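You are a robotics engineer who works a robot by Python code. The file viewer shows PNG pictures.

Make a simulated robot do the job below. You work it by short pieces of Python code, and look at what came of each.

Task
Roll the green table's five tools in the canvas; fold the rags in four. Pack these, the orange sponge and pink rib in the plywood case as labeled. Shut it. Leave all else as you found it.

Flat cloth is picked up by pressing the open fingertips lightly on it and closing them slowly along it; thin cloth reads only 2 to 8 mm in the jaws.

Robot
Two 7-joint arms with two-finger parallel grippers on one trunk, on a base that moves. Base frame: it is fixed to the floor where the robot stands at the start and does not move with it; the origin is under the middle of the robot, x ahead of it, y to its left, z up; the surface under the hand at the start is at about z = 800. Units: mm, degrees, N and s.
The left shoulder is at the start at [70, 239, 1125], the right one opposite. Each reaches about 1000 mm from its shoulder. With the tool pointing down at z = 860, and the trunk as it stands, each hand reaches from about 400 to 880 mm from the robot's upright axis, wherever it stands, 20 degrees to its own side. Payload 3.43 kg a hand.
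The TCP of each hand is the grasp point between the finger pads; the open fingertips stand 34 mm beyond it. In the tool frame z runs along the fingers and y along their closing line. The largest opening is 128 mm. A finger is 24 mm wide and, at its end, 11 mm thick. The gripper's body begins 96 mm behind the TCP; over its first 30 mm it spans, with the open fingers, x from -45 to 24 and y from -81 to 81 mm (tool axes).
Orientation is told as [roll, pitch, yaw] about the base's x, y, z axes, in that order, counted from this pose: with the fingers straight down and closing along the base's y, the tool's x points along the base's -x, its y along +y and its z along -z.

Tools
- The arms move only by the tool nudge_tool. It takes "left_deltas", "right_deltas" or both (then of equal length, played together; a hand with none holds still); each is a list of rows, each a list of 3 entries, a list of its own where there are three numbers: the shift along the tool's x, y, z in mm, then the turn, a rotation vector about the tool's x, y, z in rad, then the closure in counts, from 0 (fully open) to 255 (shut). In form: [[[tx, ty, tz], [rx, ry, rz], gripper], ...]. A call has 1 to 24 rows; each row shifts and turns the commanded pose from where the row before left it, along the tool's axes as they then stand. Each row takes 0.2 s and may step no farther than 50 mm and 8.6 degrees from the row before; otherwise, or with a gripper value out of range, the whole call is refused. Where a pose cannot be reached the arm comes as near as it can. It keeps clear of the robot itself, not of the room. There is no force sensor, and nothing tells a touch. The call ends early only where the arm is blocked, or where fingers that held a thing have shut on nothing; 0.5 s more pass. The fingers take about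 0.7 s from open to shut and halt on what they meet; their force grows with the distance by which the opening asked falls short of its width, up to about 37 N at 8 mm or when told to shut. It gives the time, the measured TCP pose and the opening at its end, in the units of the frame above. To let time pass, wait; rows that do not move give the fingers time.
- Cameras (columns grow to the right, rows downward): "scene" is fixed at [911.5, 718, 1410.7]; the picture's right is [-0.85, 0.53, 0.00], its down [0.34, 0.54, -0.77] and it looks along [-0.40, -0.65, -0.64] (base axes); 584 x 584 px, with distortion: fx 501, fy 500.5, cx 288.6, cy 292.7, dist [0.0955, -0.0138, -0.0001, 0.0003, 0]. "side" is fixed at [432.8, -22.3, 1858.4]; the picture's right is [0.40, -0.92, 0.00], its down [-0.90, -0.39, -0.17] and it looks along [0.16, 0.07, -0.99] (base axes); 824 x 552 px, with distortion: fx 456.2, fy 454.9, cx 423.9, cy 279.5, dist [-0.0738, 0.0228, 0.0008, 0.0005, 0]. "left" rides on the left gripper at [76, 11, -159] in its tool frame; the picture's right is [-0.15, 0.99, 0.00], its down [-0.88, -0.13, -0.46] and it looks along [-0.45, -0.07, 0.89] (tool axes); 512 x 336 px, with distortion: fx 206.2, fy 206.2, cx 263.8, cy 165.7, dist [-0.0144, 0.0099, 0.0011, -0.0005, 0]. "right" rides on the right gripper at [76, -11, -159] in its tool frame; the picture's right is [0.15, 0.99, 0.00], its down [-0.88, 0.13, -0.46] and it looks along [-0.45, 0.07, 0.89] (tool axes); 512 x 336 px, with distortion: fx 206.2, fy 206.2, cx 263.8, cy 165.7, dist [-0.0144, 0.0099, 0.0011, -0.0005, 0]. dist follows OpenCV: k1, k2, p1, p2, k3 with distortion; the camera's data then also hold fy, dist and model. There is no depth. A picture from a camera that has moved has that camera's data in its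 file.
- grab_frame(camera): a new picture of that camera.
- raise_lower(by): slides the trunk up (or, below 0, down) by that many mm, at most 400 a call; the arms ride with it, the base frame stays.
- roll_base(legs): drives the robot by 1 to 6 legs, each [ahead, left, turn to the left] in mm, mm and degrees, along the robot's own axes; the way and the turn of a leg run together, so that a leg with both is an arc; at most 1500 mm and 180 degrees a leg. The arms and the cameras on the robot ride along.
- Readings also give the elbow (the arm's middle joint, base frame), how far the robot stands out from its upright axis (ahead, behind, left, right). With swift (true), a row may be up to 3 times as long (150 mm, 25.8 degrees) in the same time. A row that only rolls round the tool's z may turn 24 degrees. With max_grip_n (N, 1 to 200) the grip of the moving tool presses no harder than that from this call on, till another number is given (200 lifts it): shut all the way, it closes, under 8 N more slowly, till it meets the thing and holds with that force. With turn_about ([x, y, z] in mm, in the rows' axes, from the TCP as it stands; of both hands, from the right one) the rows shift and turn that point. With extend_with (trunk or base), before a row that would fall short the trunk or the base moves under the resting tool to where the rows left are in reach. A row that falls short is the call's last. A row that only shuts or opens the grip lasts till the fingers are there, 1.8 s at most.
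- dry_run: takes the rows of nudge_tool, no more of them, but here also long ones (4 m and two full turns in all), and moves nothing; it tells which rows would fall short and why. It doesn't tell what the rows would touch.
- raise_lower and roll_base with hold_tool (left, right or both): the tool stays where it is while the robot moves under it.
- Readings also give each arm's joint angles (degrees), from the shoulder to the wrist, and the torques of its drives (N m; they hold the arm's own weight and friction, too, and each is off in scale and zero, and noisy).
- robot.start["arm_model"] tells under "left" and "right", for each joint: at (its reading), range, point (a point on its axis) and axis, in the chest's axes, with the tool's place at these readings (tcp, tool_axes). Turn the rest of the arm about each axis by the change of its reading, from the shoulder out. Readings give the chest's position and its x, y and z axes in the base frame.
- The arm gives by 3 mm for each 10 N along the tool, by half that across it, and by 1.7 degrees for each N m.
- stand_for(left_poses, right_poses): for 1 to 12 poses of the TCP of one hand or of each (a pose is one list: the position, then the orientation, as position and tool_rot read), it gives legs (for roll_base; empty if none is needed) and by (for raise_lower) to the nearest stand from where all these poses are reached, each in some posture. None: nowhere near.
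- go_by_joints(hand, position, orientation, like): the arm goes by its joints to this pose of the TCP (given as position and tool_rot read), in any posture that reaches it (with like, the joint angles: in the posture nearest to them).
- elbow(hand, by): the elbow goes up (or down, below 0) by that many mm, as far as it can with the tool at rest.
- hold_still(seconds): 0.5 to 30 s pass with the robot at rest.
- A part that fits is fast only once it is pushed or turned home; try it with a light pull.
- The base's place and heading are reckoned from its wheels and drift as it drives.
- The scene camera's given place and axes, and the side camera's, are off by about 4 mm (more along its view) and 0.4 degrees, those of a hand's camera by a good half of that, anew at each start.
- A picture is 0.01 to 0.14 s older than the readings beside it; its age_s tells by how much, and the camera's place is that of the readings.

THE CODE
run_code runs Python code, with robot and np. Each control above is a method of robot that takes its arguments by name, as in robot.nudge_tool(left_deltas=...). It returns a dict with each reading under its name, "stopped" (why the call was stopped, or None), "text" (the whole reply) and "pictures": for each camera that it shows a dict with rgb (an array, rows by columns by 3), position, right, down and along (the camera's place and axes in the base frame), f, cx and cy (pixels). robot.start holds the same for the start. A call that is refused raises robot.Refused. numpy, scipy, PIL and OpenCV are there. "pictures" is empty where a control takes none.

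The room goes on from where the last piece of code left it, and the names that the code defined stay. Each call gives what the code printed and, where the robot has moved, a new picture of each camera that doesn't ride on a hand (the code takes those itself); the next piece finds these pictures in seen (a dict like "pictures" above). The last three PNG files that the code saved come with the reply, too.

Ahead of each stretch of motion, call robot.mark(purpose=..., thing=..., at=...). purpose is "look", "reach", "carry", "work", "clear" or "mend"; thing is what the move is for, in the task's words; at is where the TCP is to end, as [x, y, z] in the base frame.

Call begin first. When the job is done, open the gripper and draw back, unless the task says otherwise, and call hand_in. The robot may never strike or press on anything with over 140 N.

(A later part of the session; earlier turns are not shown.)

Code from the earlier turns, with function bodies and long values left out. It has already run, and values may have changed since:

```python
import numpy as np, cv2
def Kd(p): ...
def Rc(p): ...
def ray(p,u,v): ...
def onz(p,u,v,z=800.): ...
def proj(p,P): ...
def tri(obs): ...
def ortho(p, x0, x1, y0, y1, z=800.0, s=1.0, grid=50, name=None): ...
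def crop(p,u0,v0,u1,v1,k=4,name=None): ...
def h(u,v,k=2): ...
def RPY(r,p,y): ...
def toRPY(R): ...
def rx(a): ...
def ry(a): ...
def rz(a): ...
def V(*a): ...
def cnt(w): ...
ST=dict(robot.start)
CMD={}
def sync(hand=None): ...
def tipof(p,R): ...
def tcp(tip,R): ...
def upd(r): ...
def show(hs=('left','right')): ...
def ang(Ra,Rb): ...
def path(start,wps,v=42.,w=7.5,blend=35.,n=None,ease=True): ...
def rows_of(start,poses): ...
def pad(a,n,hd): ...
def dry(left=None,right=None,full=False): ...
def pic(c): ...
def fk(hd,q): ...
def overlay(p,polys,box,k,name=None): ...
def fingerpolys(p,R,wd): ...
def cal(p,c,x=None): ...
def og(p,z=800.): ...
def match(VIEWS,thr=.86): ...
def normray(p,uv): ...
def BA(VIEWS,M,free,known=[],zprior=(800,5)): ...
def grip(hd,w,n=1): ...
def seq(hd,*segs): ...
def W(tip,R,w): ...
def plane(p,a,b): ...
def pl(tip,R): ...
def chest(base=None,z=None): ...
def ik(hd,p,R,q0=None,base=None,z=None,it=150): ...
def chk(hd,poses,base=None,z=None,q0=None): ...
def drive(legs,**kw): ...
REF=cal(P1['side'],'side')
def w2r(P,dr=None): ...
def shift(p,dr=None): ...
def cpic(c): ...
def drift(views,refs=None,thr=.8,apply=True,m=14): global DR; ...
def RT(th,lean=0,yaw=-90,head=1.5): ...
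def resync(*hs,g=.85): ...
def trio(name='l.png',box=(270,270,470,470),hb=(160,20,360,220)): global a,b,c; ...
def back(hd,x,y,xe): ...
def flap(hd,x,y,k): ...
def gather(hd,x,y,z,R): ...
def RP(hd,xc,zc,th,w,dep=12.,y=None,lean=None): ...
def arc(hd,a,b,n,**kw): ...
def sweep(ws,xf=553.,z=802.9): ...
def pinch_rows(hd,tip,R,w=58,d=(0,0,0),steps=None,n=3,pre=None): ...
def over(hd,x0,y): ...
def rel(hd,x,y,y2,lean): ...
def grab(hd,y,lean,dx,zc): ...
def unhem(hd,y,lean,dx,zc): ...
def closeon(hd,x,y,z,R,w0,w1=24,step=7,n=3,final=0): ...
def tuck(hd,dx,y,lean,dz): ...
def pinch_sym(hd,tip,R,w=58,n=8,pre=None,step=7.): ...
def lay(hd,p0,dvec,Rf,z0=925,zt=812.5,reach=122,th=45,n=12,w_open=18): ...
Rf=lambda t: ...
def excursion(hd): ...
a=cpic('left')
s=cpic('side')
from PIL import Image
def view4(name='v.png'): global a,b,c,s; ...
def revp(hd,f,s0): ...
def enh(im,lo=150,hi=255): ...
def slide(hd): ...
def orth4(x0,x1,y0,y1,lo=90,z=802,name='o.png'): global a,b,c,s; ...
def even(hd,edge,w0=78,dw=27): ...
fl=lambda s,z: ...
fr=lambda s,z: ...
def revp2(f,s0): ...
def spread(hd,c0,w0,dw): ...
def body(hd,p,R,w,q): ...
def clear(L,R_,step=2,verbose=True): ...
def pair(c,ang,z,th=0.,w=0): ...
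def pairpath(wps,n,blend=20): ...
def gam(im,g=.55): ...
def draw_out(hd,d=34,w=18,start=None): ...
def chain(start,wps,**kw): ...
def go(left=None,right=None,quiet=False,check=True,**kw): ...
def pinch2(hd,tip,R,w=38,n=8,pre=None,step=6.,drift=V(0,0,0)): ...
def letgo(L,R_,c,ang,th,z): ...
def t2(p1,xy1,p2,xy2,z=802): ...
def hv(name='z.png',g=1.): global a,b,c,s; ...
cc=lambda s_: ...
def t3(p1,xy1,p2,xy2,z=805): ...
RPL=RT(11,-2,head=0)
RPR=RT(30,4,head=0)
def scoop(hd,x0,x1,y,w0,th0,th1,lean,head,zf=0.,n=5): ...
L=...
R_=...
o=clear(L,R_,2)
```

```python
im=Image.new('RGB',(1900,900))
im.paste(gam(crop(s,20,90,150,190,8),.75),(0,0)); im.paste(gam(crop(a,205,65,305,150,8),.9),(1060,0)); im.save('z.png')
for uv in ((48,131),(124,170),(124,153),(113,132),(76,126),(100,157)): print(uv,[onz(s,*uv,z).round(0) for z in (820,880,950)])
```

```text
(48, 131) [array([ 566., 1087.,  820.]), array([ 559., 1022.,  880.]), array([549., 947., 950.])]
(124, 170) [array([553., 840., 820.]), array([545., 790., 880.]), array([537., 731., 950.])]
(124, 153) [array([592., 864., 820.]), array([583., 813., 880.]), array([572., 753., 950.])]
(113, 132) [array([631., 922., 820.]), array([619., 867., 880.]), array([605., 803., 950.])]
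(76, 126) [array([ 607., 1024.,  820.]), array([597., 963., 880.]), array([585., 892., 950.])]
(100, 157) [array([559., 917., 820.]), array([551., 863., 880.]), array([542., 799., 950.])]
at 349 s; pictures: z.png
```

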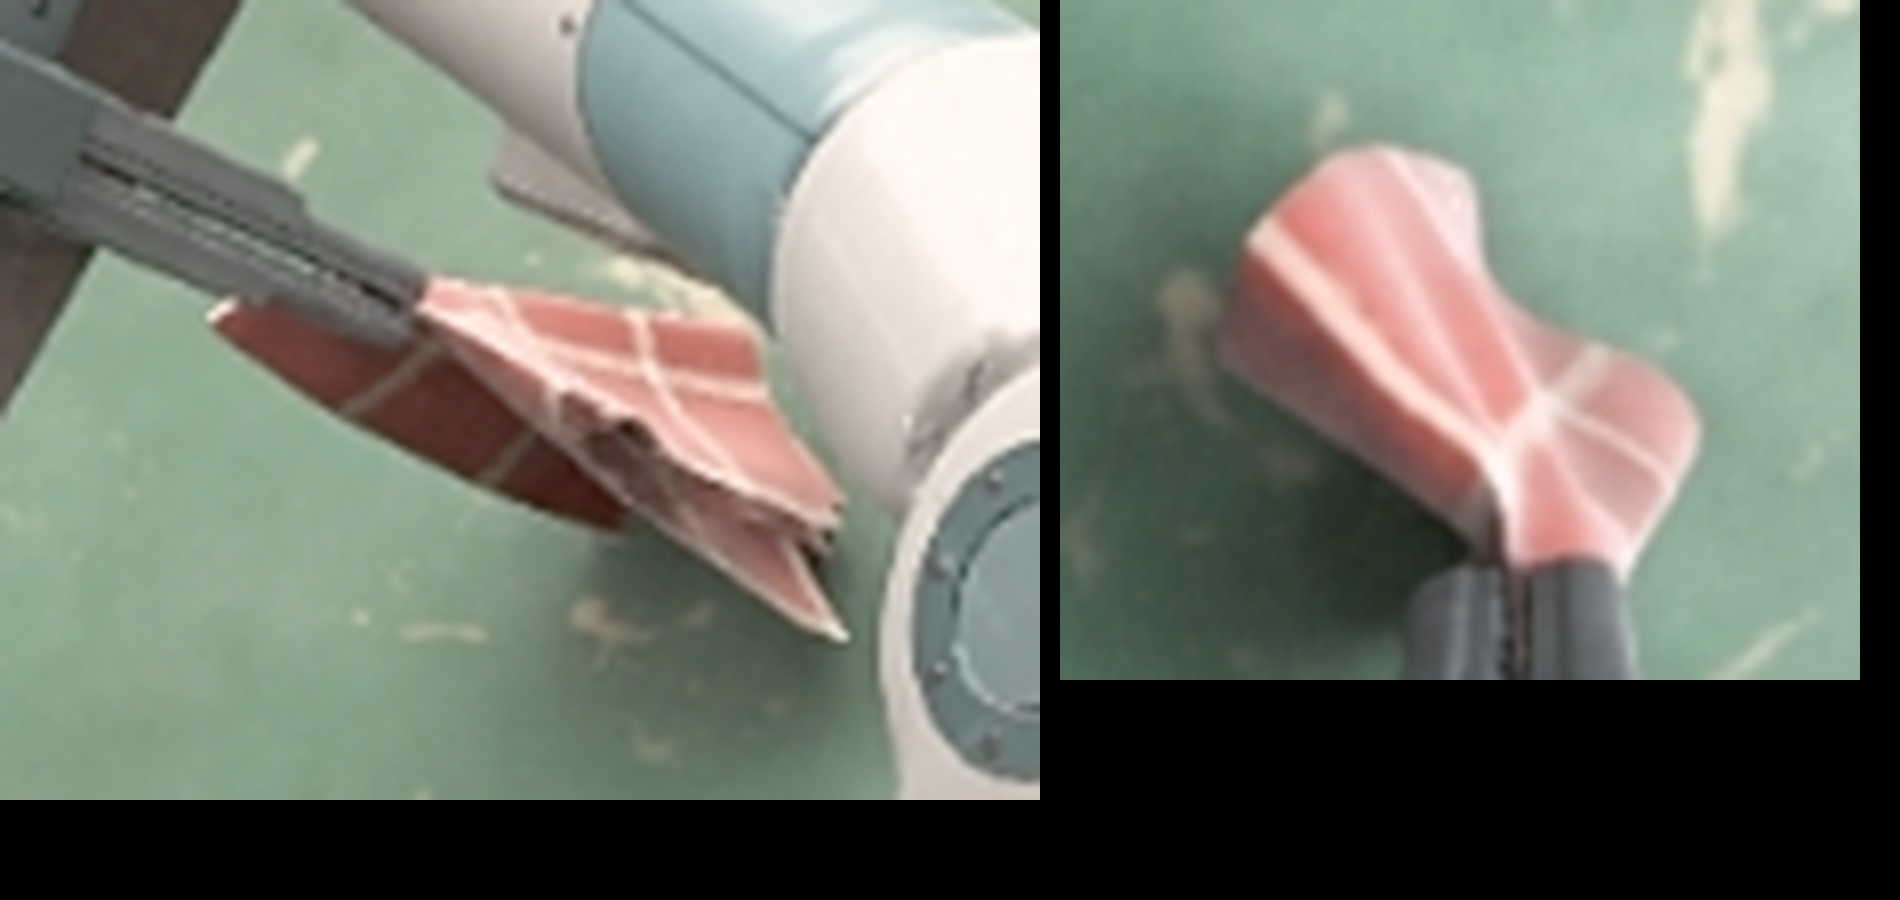

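```python
L=seq('left',('p',[W(V(585,925,1005),RT(8,-1,head=2.3),0)],dict(n=5)))
R_=seq('right',('p',[W(V(700,700,1012),RT(14,2,head=2.3),0)],dict(n=5)))
robot.mark(purpose='carry',thing='red and blue rags',at=[745,245,1045])
go(left=L,right=R_)
drive([[50,-455,0]])
show()
a=cpic('left'); c=cpic('right'); drift([a,c])
a=cpic('left'); c=cpic('right'); b=cpic('scene'); s=cpic('side')
im=Image.new('RGB',(1536,2016)); im.paste(crop(a,0,0,512,336,3),(0,0)); im.paste(crop(c,0,0,512,336,3),(0,1008)); im.resize((1152,1512)).save('z.png')
crop(b,0,100,584,584,2,'b.png')
```

```text
t 351.9 stopped None base [49.4, 704.6, 0.1] chest z 1126.0
  left tcp [ 579.9  925.7 1038.2] rot [8.0, -1.0, -87.5] tip [ 584.7  925.3 1004.5] open 2.2 err [-0.3  0.3 -0.5] q [121.1, 45.9, -105.5, 119.6, 104.5, -82.9, -16.7] elb [398.0, 1233.0, 1285.0]
  right tcp [ 692.4  698.2 1044.4] rot [14.0, 1.8, -87.1] tip [ 700.6  699.7 1011.4] open 3.2 err [ 0.6 -0.3 -0.6] q [115.0, 16.8, -102.5, 93.4, -79.4, 77.8, -18.0] elb [501.0, 375.0, 1297.0]
t 355.0 stopped None base [92.5, 267.4, -0.2] chest z 1126.0
  left tcp [ 629.1  482.4 1038.5] rot [8.0, -1.0, -87.6] tip [ 633.9  482.  1004.8] open 2.2 err [-0.3  0.3 -0.5] q [121.1, 45.9, -105.5, 119.6, 104.5, -82.9, -16.7] elb [448.0, 789.0, 1285.0]
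  right tcp [ 740.6  254.7 1044.8] rot [13.9, 2.0, -87.2] tip [ 748.7  256.2 1011.8] open 3.2 err [ 0.6 -0.3 -0.6] q [114.9, 17.0, -102.4, 93.5, -79.3, 77.7, -18.0] elb [550.0, -71.0, 1297.0]
t 355.0 stopped None base [92.5, 267.4, -0.2] chest z 1126.0
  left tcp [ 629.1  482.4 1038.5] rot [8.0, -1.0, -87.6] tip [ 633.9  482.  1004.8] open 2.2 err [-0.3  0.3 -0.5] q [121.1, 45.9, -105.5, 119.6, 104.5, -82.9, -16.7] elb [448.0, 789.0, 1285.0]
  right tcp [ 740.6  254.7 1044.8] rot [13.9, 2.0, -87.2] tip [ 748.7  256.2 1011.8] open 3.2 err [ 0.6 -0.3 -0.6] q [114.9, 17.0, -102.4, 93.5, -79.3, 77.7, -18.0] elb [550.0, -71.0, 1297.0]
drift [-3.48 -0.69 -0.27] n 35 inl 35 med 0.2
at 357 s; pictures: scene, side, z.png, b.png
```

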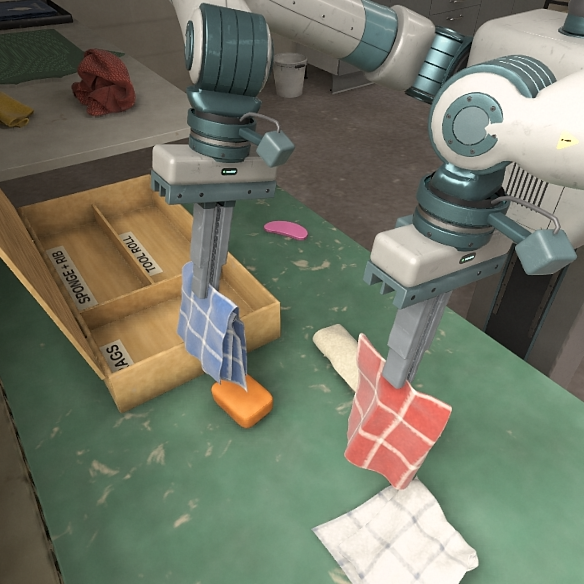

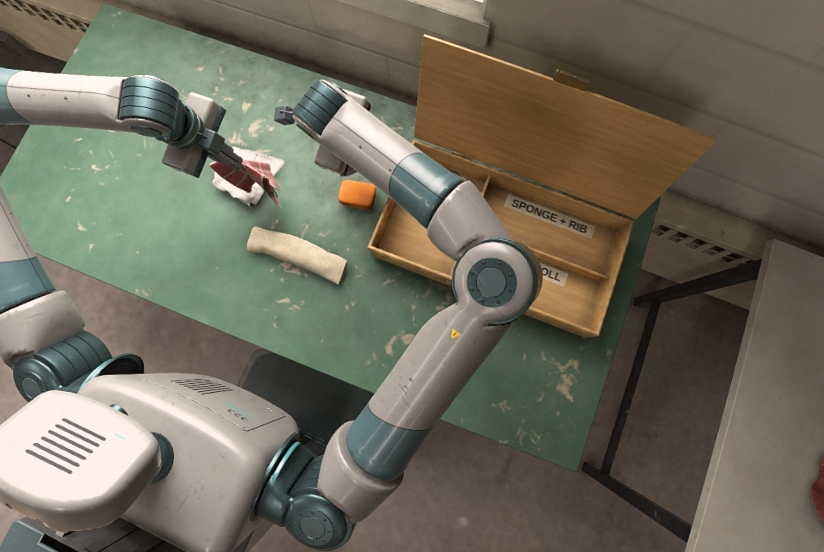

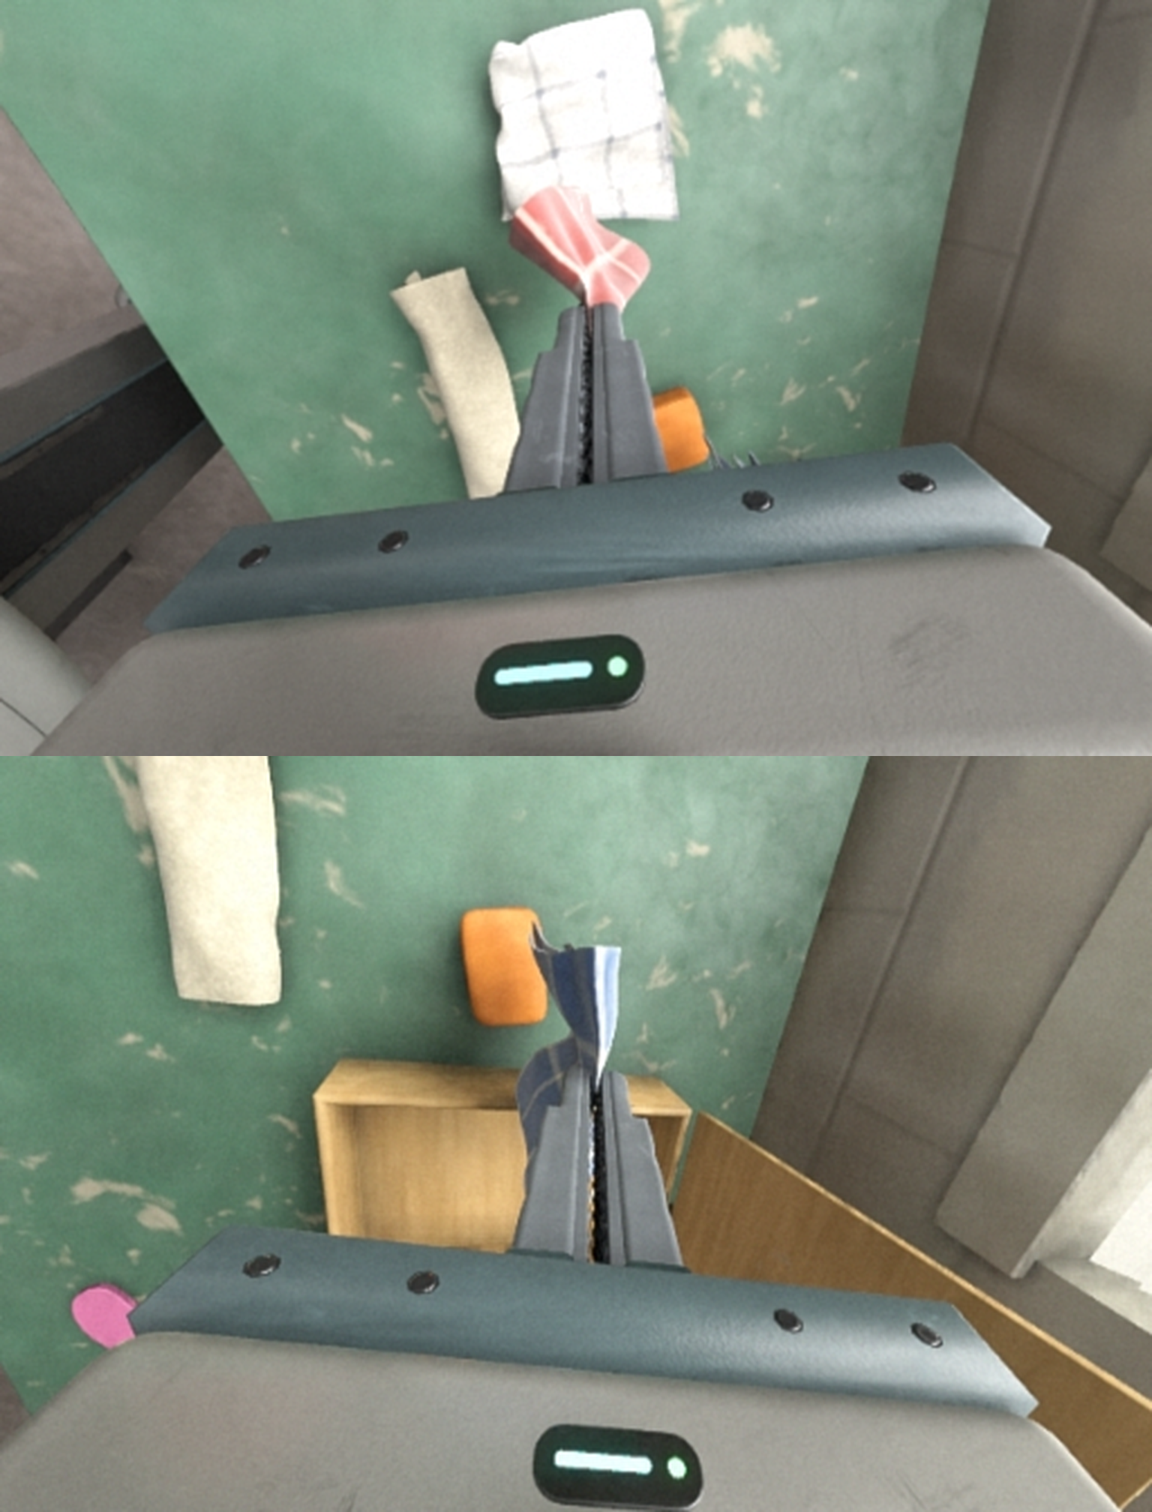

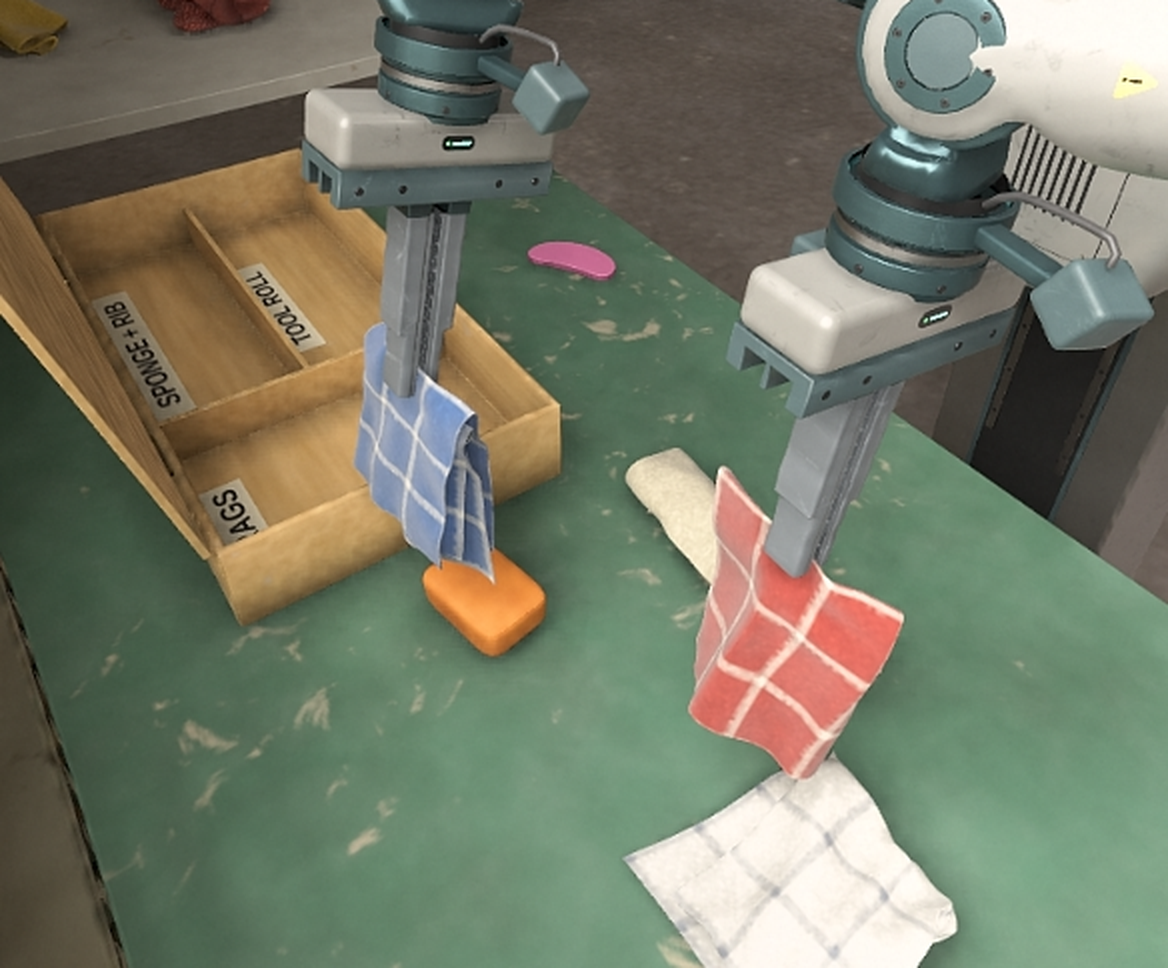

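```python
S0=shift(REF)
im=Image.new('RGB',(1860,1080))
im.paste(ortho(S0,580,940,-380,240,878,1.5,50),(0,0)); im.paste(ortho(b,580,940,-380,240,878,1.5,50),(930,0))
im.paste(ortho(S0,580,940,-380,240,849,1.5,50),(0,540)); im.paste(ortho(c,580,940,-380,240,878,1.5,50),(930,540))
im.save('o.png')
```

```text
at 357 s; pictures: o.png
```

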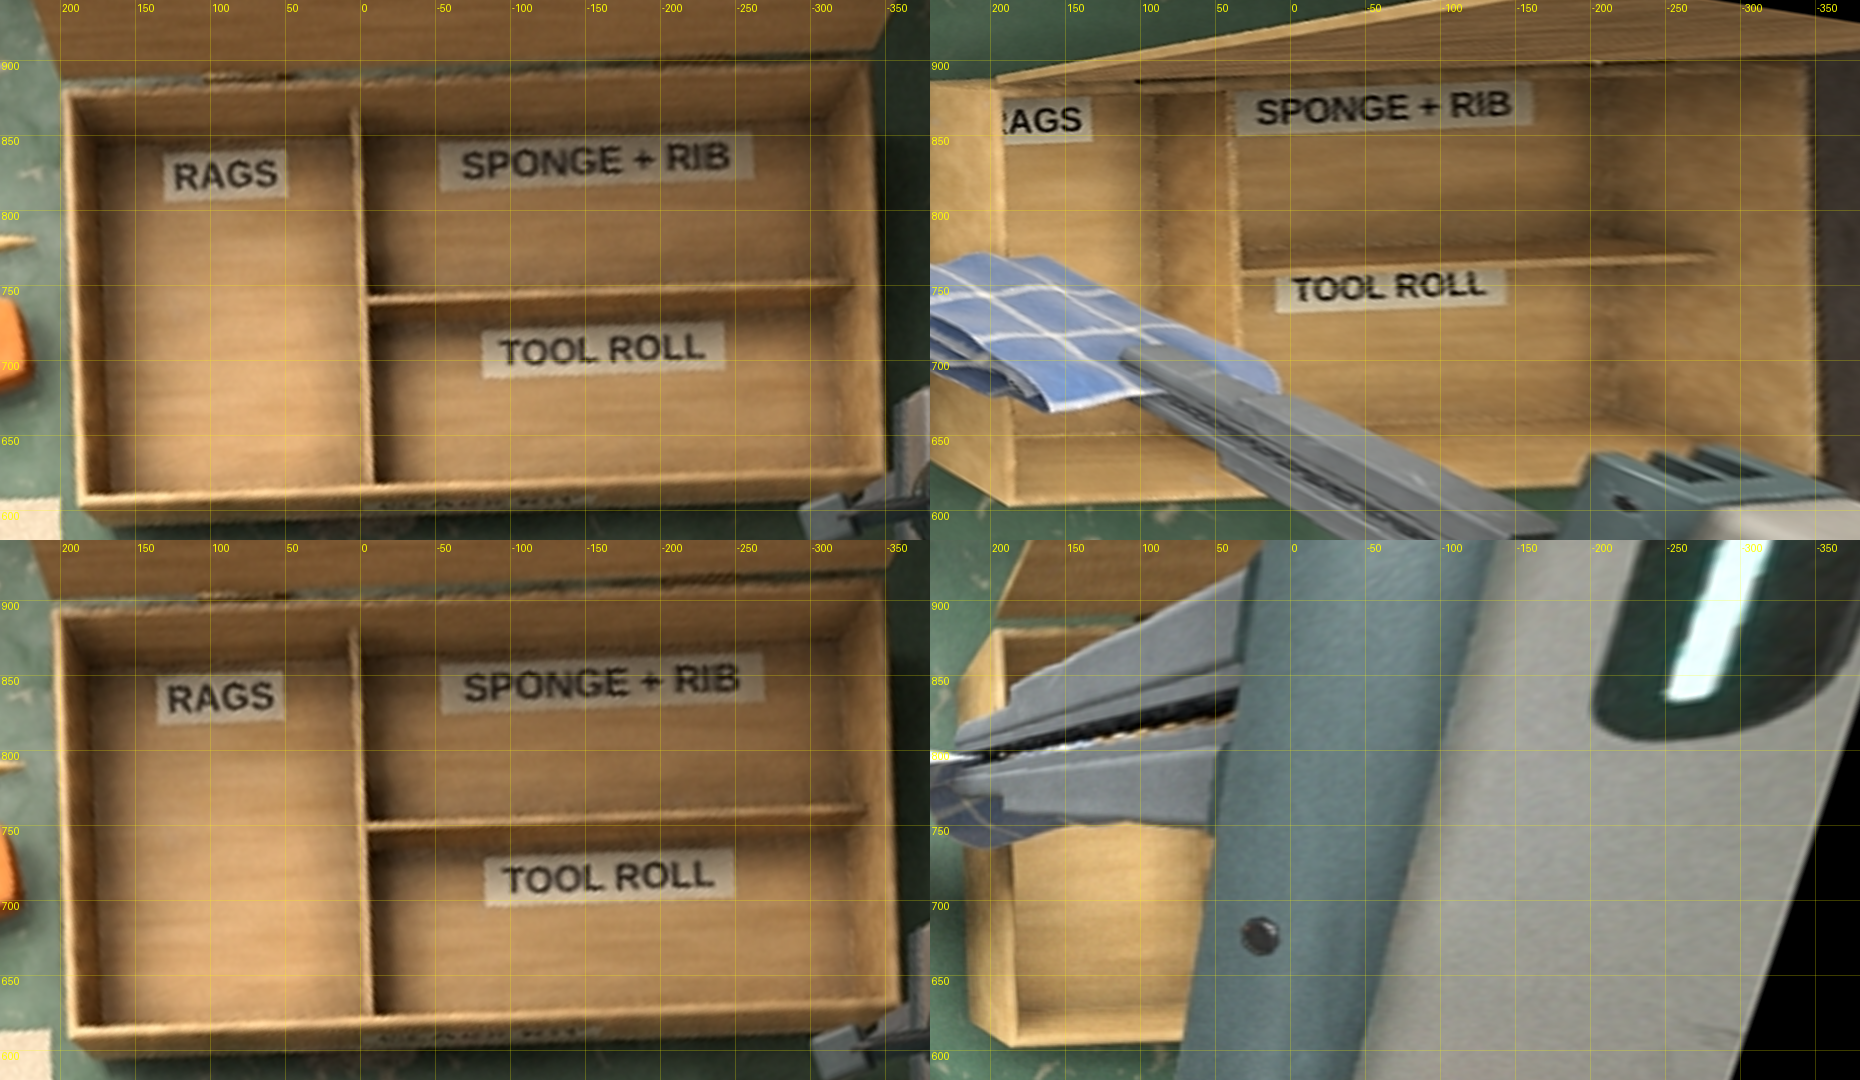

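```python
resync()
yc=lambda x:90+(x-613)*.037
HD=2.1
def inlay(hd,pre,x0,x1,zb,dy,n,lean=0.,th1=25):
    P=lambda x,z,th,w=0:W(V(x,yc(x)+dy,z),RT(th,lean,head=HD),w)
    D=x0-x1
    o=seq(hd,('p',pre+[P(x0+2,1012,18),P(x0,zb+140,22),P(x0-.11*D,zb+114,24),P(x0-.41*D,zb+82,th1),P(x0-.73*D,zb+44,th1),P(x1,zb+13,th1)],dict(n=n,blend=22)))
    o+=[P(x1-.6,zb+13,th1)]
    t=[P(x1-1.2,zb+14.5,th1,15),P(x1-2.5,zb+17,th1,16),P(x1-7,zb+28,th1,16),P(x1-13,zb+44,th1-1,16)]
    return o,t
R_,tR=inlay('right',[],833,678,808,-3,24)
o=clear([tuple(CMD['left'])],R_+tR,3)
robot.mark(purpose='carry',thing='blue rag',at=[float(v) for v in R_[-1][0]])
go(right=R_)
def cv(box=(70,230,300,420),name='z.png',hand='right'):
    global a,b,c,s
    a=cpic('left'); b=cpic('scene'); c=cpic('right'); s=cpic('side')
    im=Image.new('RGB',(1900,1300)); im.paste(crop(b,*box,4),(0,0)); im.paste(crop(c if hand=='right' else a,100,0,420,250,3),(930,0)); im.paste(crop(s,360,120,520,290,3),(0,780)); im.save(name)
cv()
```

```text
[(0, 96, 34, 53, 0.1), (3, 147, 34, 53, 0.1), (6, 202, 34, 53, 0.1), (9, 248, 34, 53, 0.1), (12, 248, 33, 53, 0.1), (15, 252, 31, 53, 0.1), (18, 260, 25, 53, 0.1), (21, 271, 19, 53, 0.1), (24, 275, 17, 53, 0.1), (27, 269, 17, 53, 0.1), (28, 262, 17, 53, 0.1)]
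q [ 121.   46. -106.  119.  104.  -83.  -17.] [ 106.   41. -115.  130. -115.   70.    3.]
t 363.9 stopped None base [92.5, 267.0, -0.2] chest z 1125.0
  right tcp [663.9  87.8 852.5] rot [24.9, 0.1, -88.0] tip [678.2  88.4 821.7] open 3.2 err [ 0.9 -1.1  0.7] q [101.7, 40.3, -115.2, 128.1, -120.5, 70.1, 3.4] elb [508.0, -231.0, 1182.0]
at 364 s; pictures: scene, side, z.png
```

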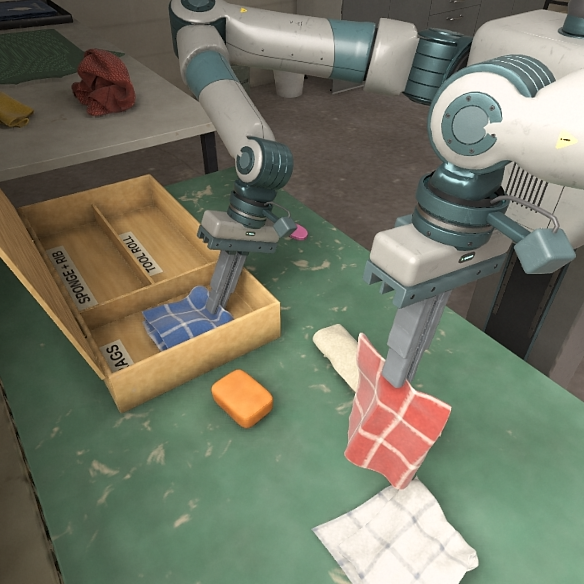

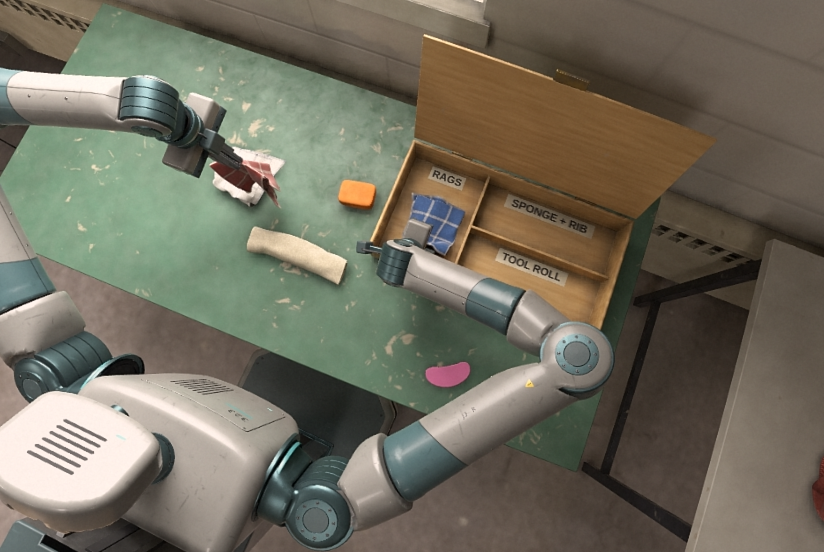

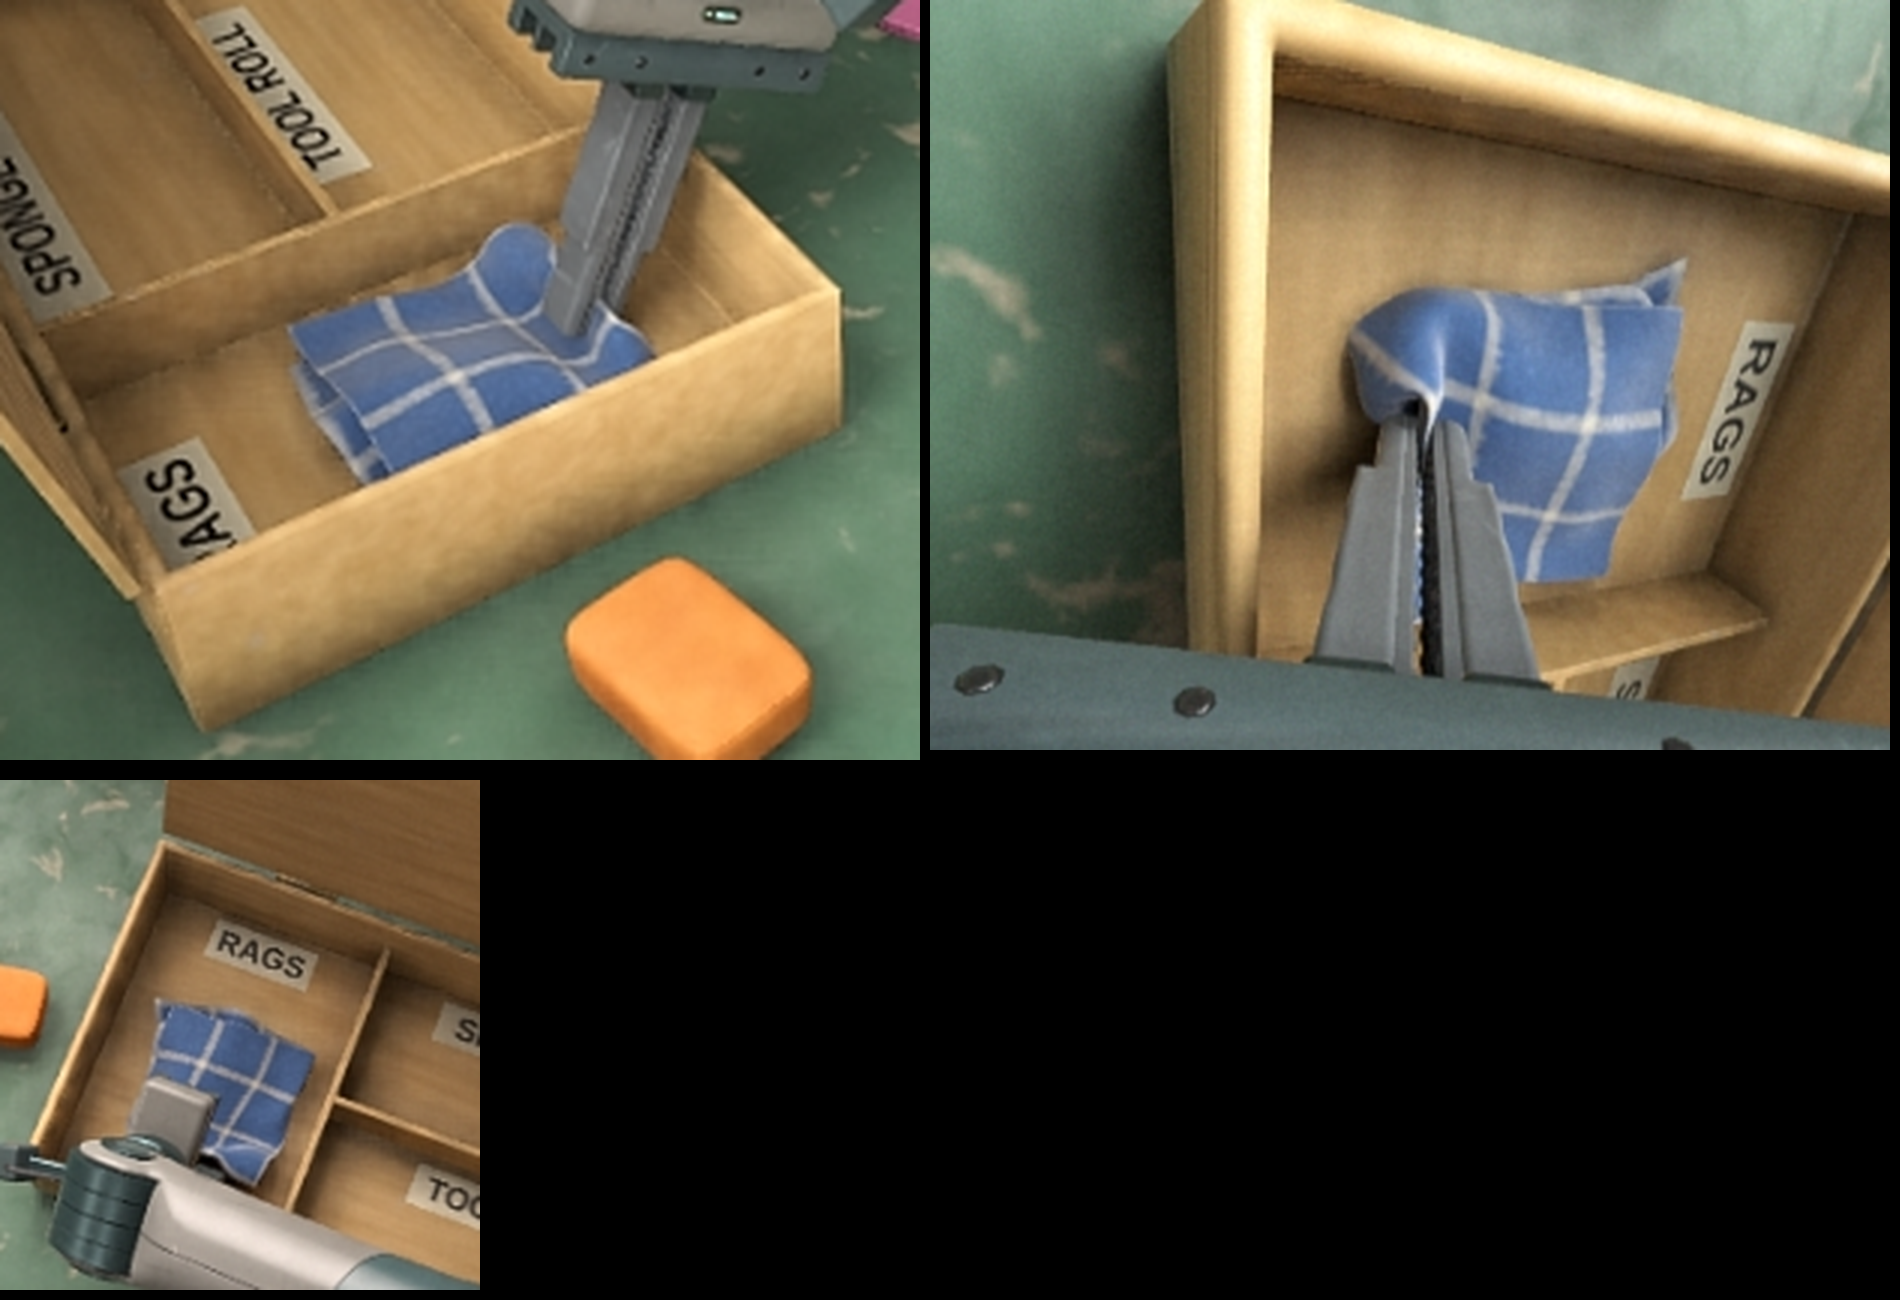

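```python
im=Image.new('RGB',(1920,1280))
for i,z in enumerate((820,832)):
    im.paste(ortho(s,650,810,200,360,z,4,20),(0,640*i)); im.paste(ortho(b,650,810,200,360,z,4,20),(640,640*i)); im.paste(ortho(a,650,810,200,360,z,4,20),(1280,640*i))
im.save('o.png')
```

```text
at 364 s; pictures: o.png
```

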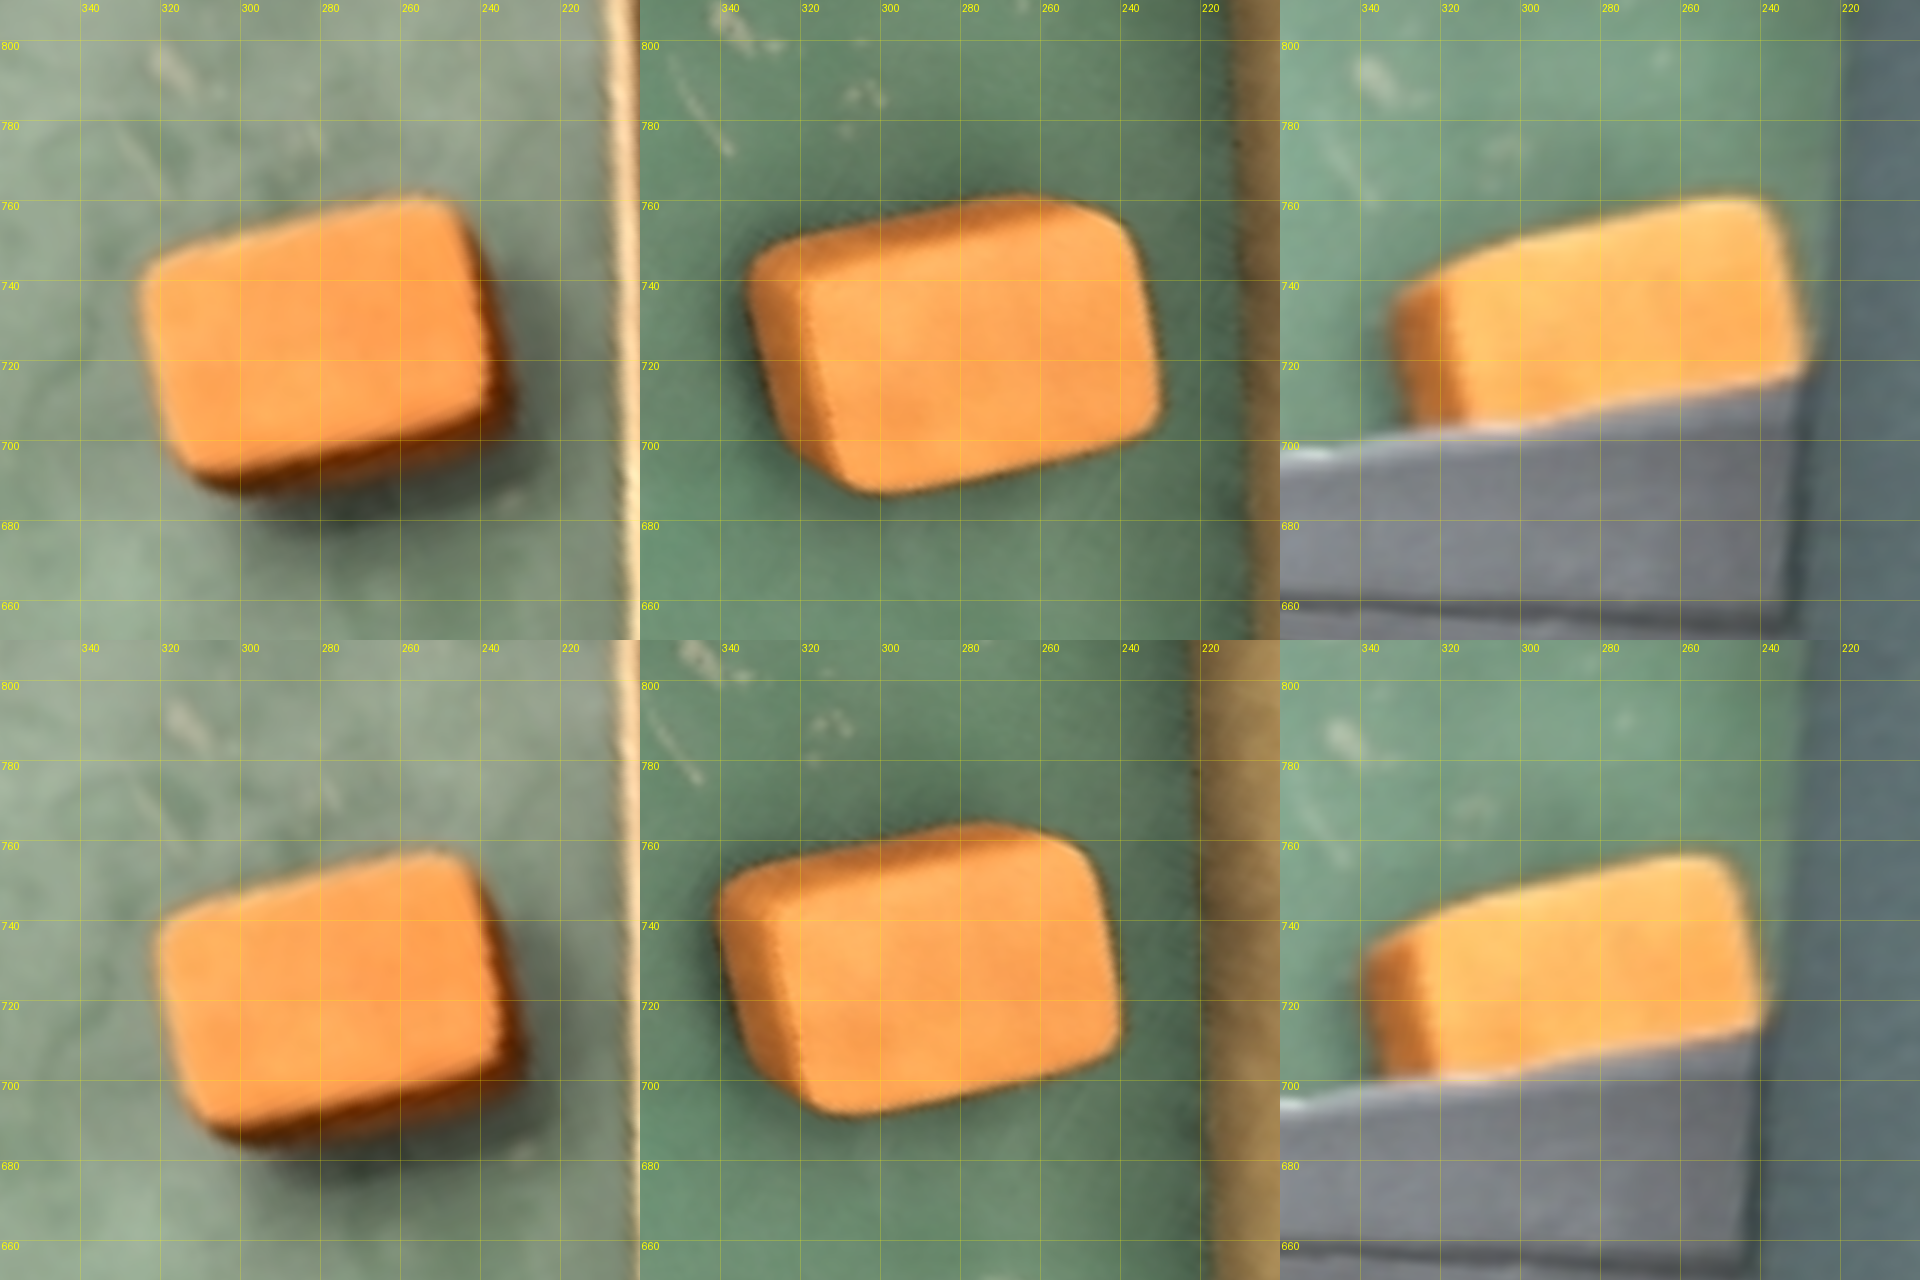

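```python
RS=RT(0,0,head=12.5); ps=V(724.5,280,806)
R_=tR+chain(tR[-1],[W(V(655,96,900),RT(20,0,head=3),22),W(V(680,170,918),RT(12,0,head=7),50),W(V(722,270,890),RT(1,0,head=12),76),W(ps+V(0,0,40),RS,78)],n=13,blend=30)
o=clear([tuple(CMD['left'])],R_,2); assert min(k[1] for k in o)>15
robot.mark(purpose='reach',thing='orange sponge',at=[float(v) for v in W(ps,RS,0)[0]])
go(right=R_)
cv()
im=Image.new('RGB',(1800,900)); im.paste(ortho(b,600,890,-30,260,820,3,25),(0,0)); im.paste(ortho(s,600,890,-30,260,820,3,25),(900,0)); im.save('o.png')
```

```text
[(0, 275, 17, 53, 0.0), (2, 269, 17, 53, 0.0), (4, 256, 17, 53, 0.0), (6, 232, 19, 53, 0.0), (8, 188, 23, 53, 0.0), (10, 145, 27, 53, 0.0), (12, 107, 29, 53, 0.0), (14, 94, 33, 53, 0.1), (16, 100, 67, 53, 0.0), (16, 100, 67, 53, 0.0)]
q [ 121.   46. -106.  119.  104.  -83.  -18.] [ 100.   10. -107.   84.  -78.   76.  -31.]
t 368.2 stopped None base [92.5, 267.0, -0.2] chest z 1125.3
  right tcp [724.9 279.9 880.2] rot [0.0, 0.3, -77.3] tip [724.9 280.1 846.2] open 78.3 err [ 0.4 -0.1  0.2] q [100.2, 10.7, -106.5, 85.8, -78.8, 76.1, -30.6] elb [588.0, -25.0, 1192.0]
at 368 s; pictures: scene, side, z.png, o.png
```

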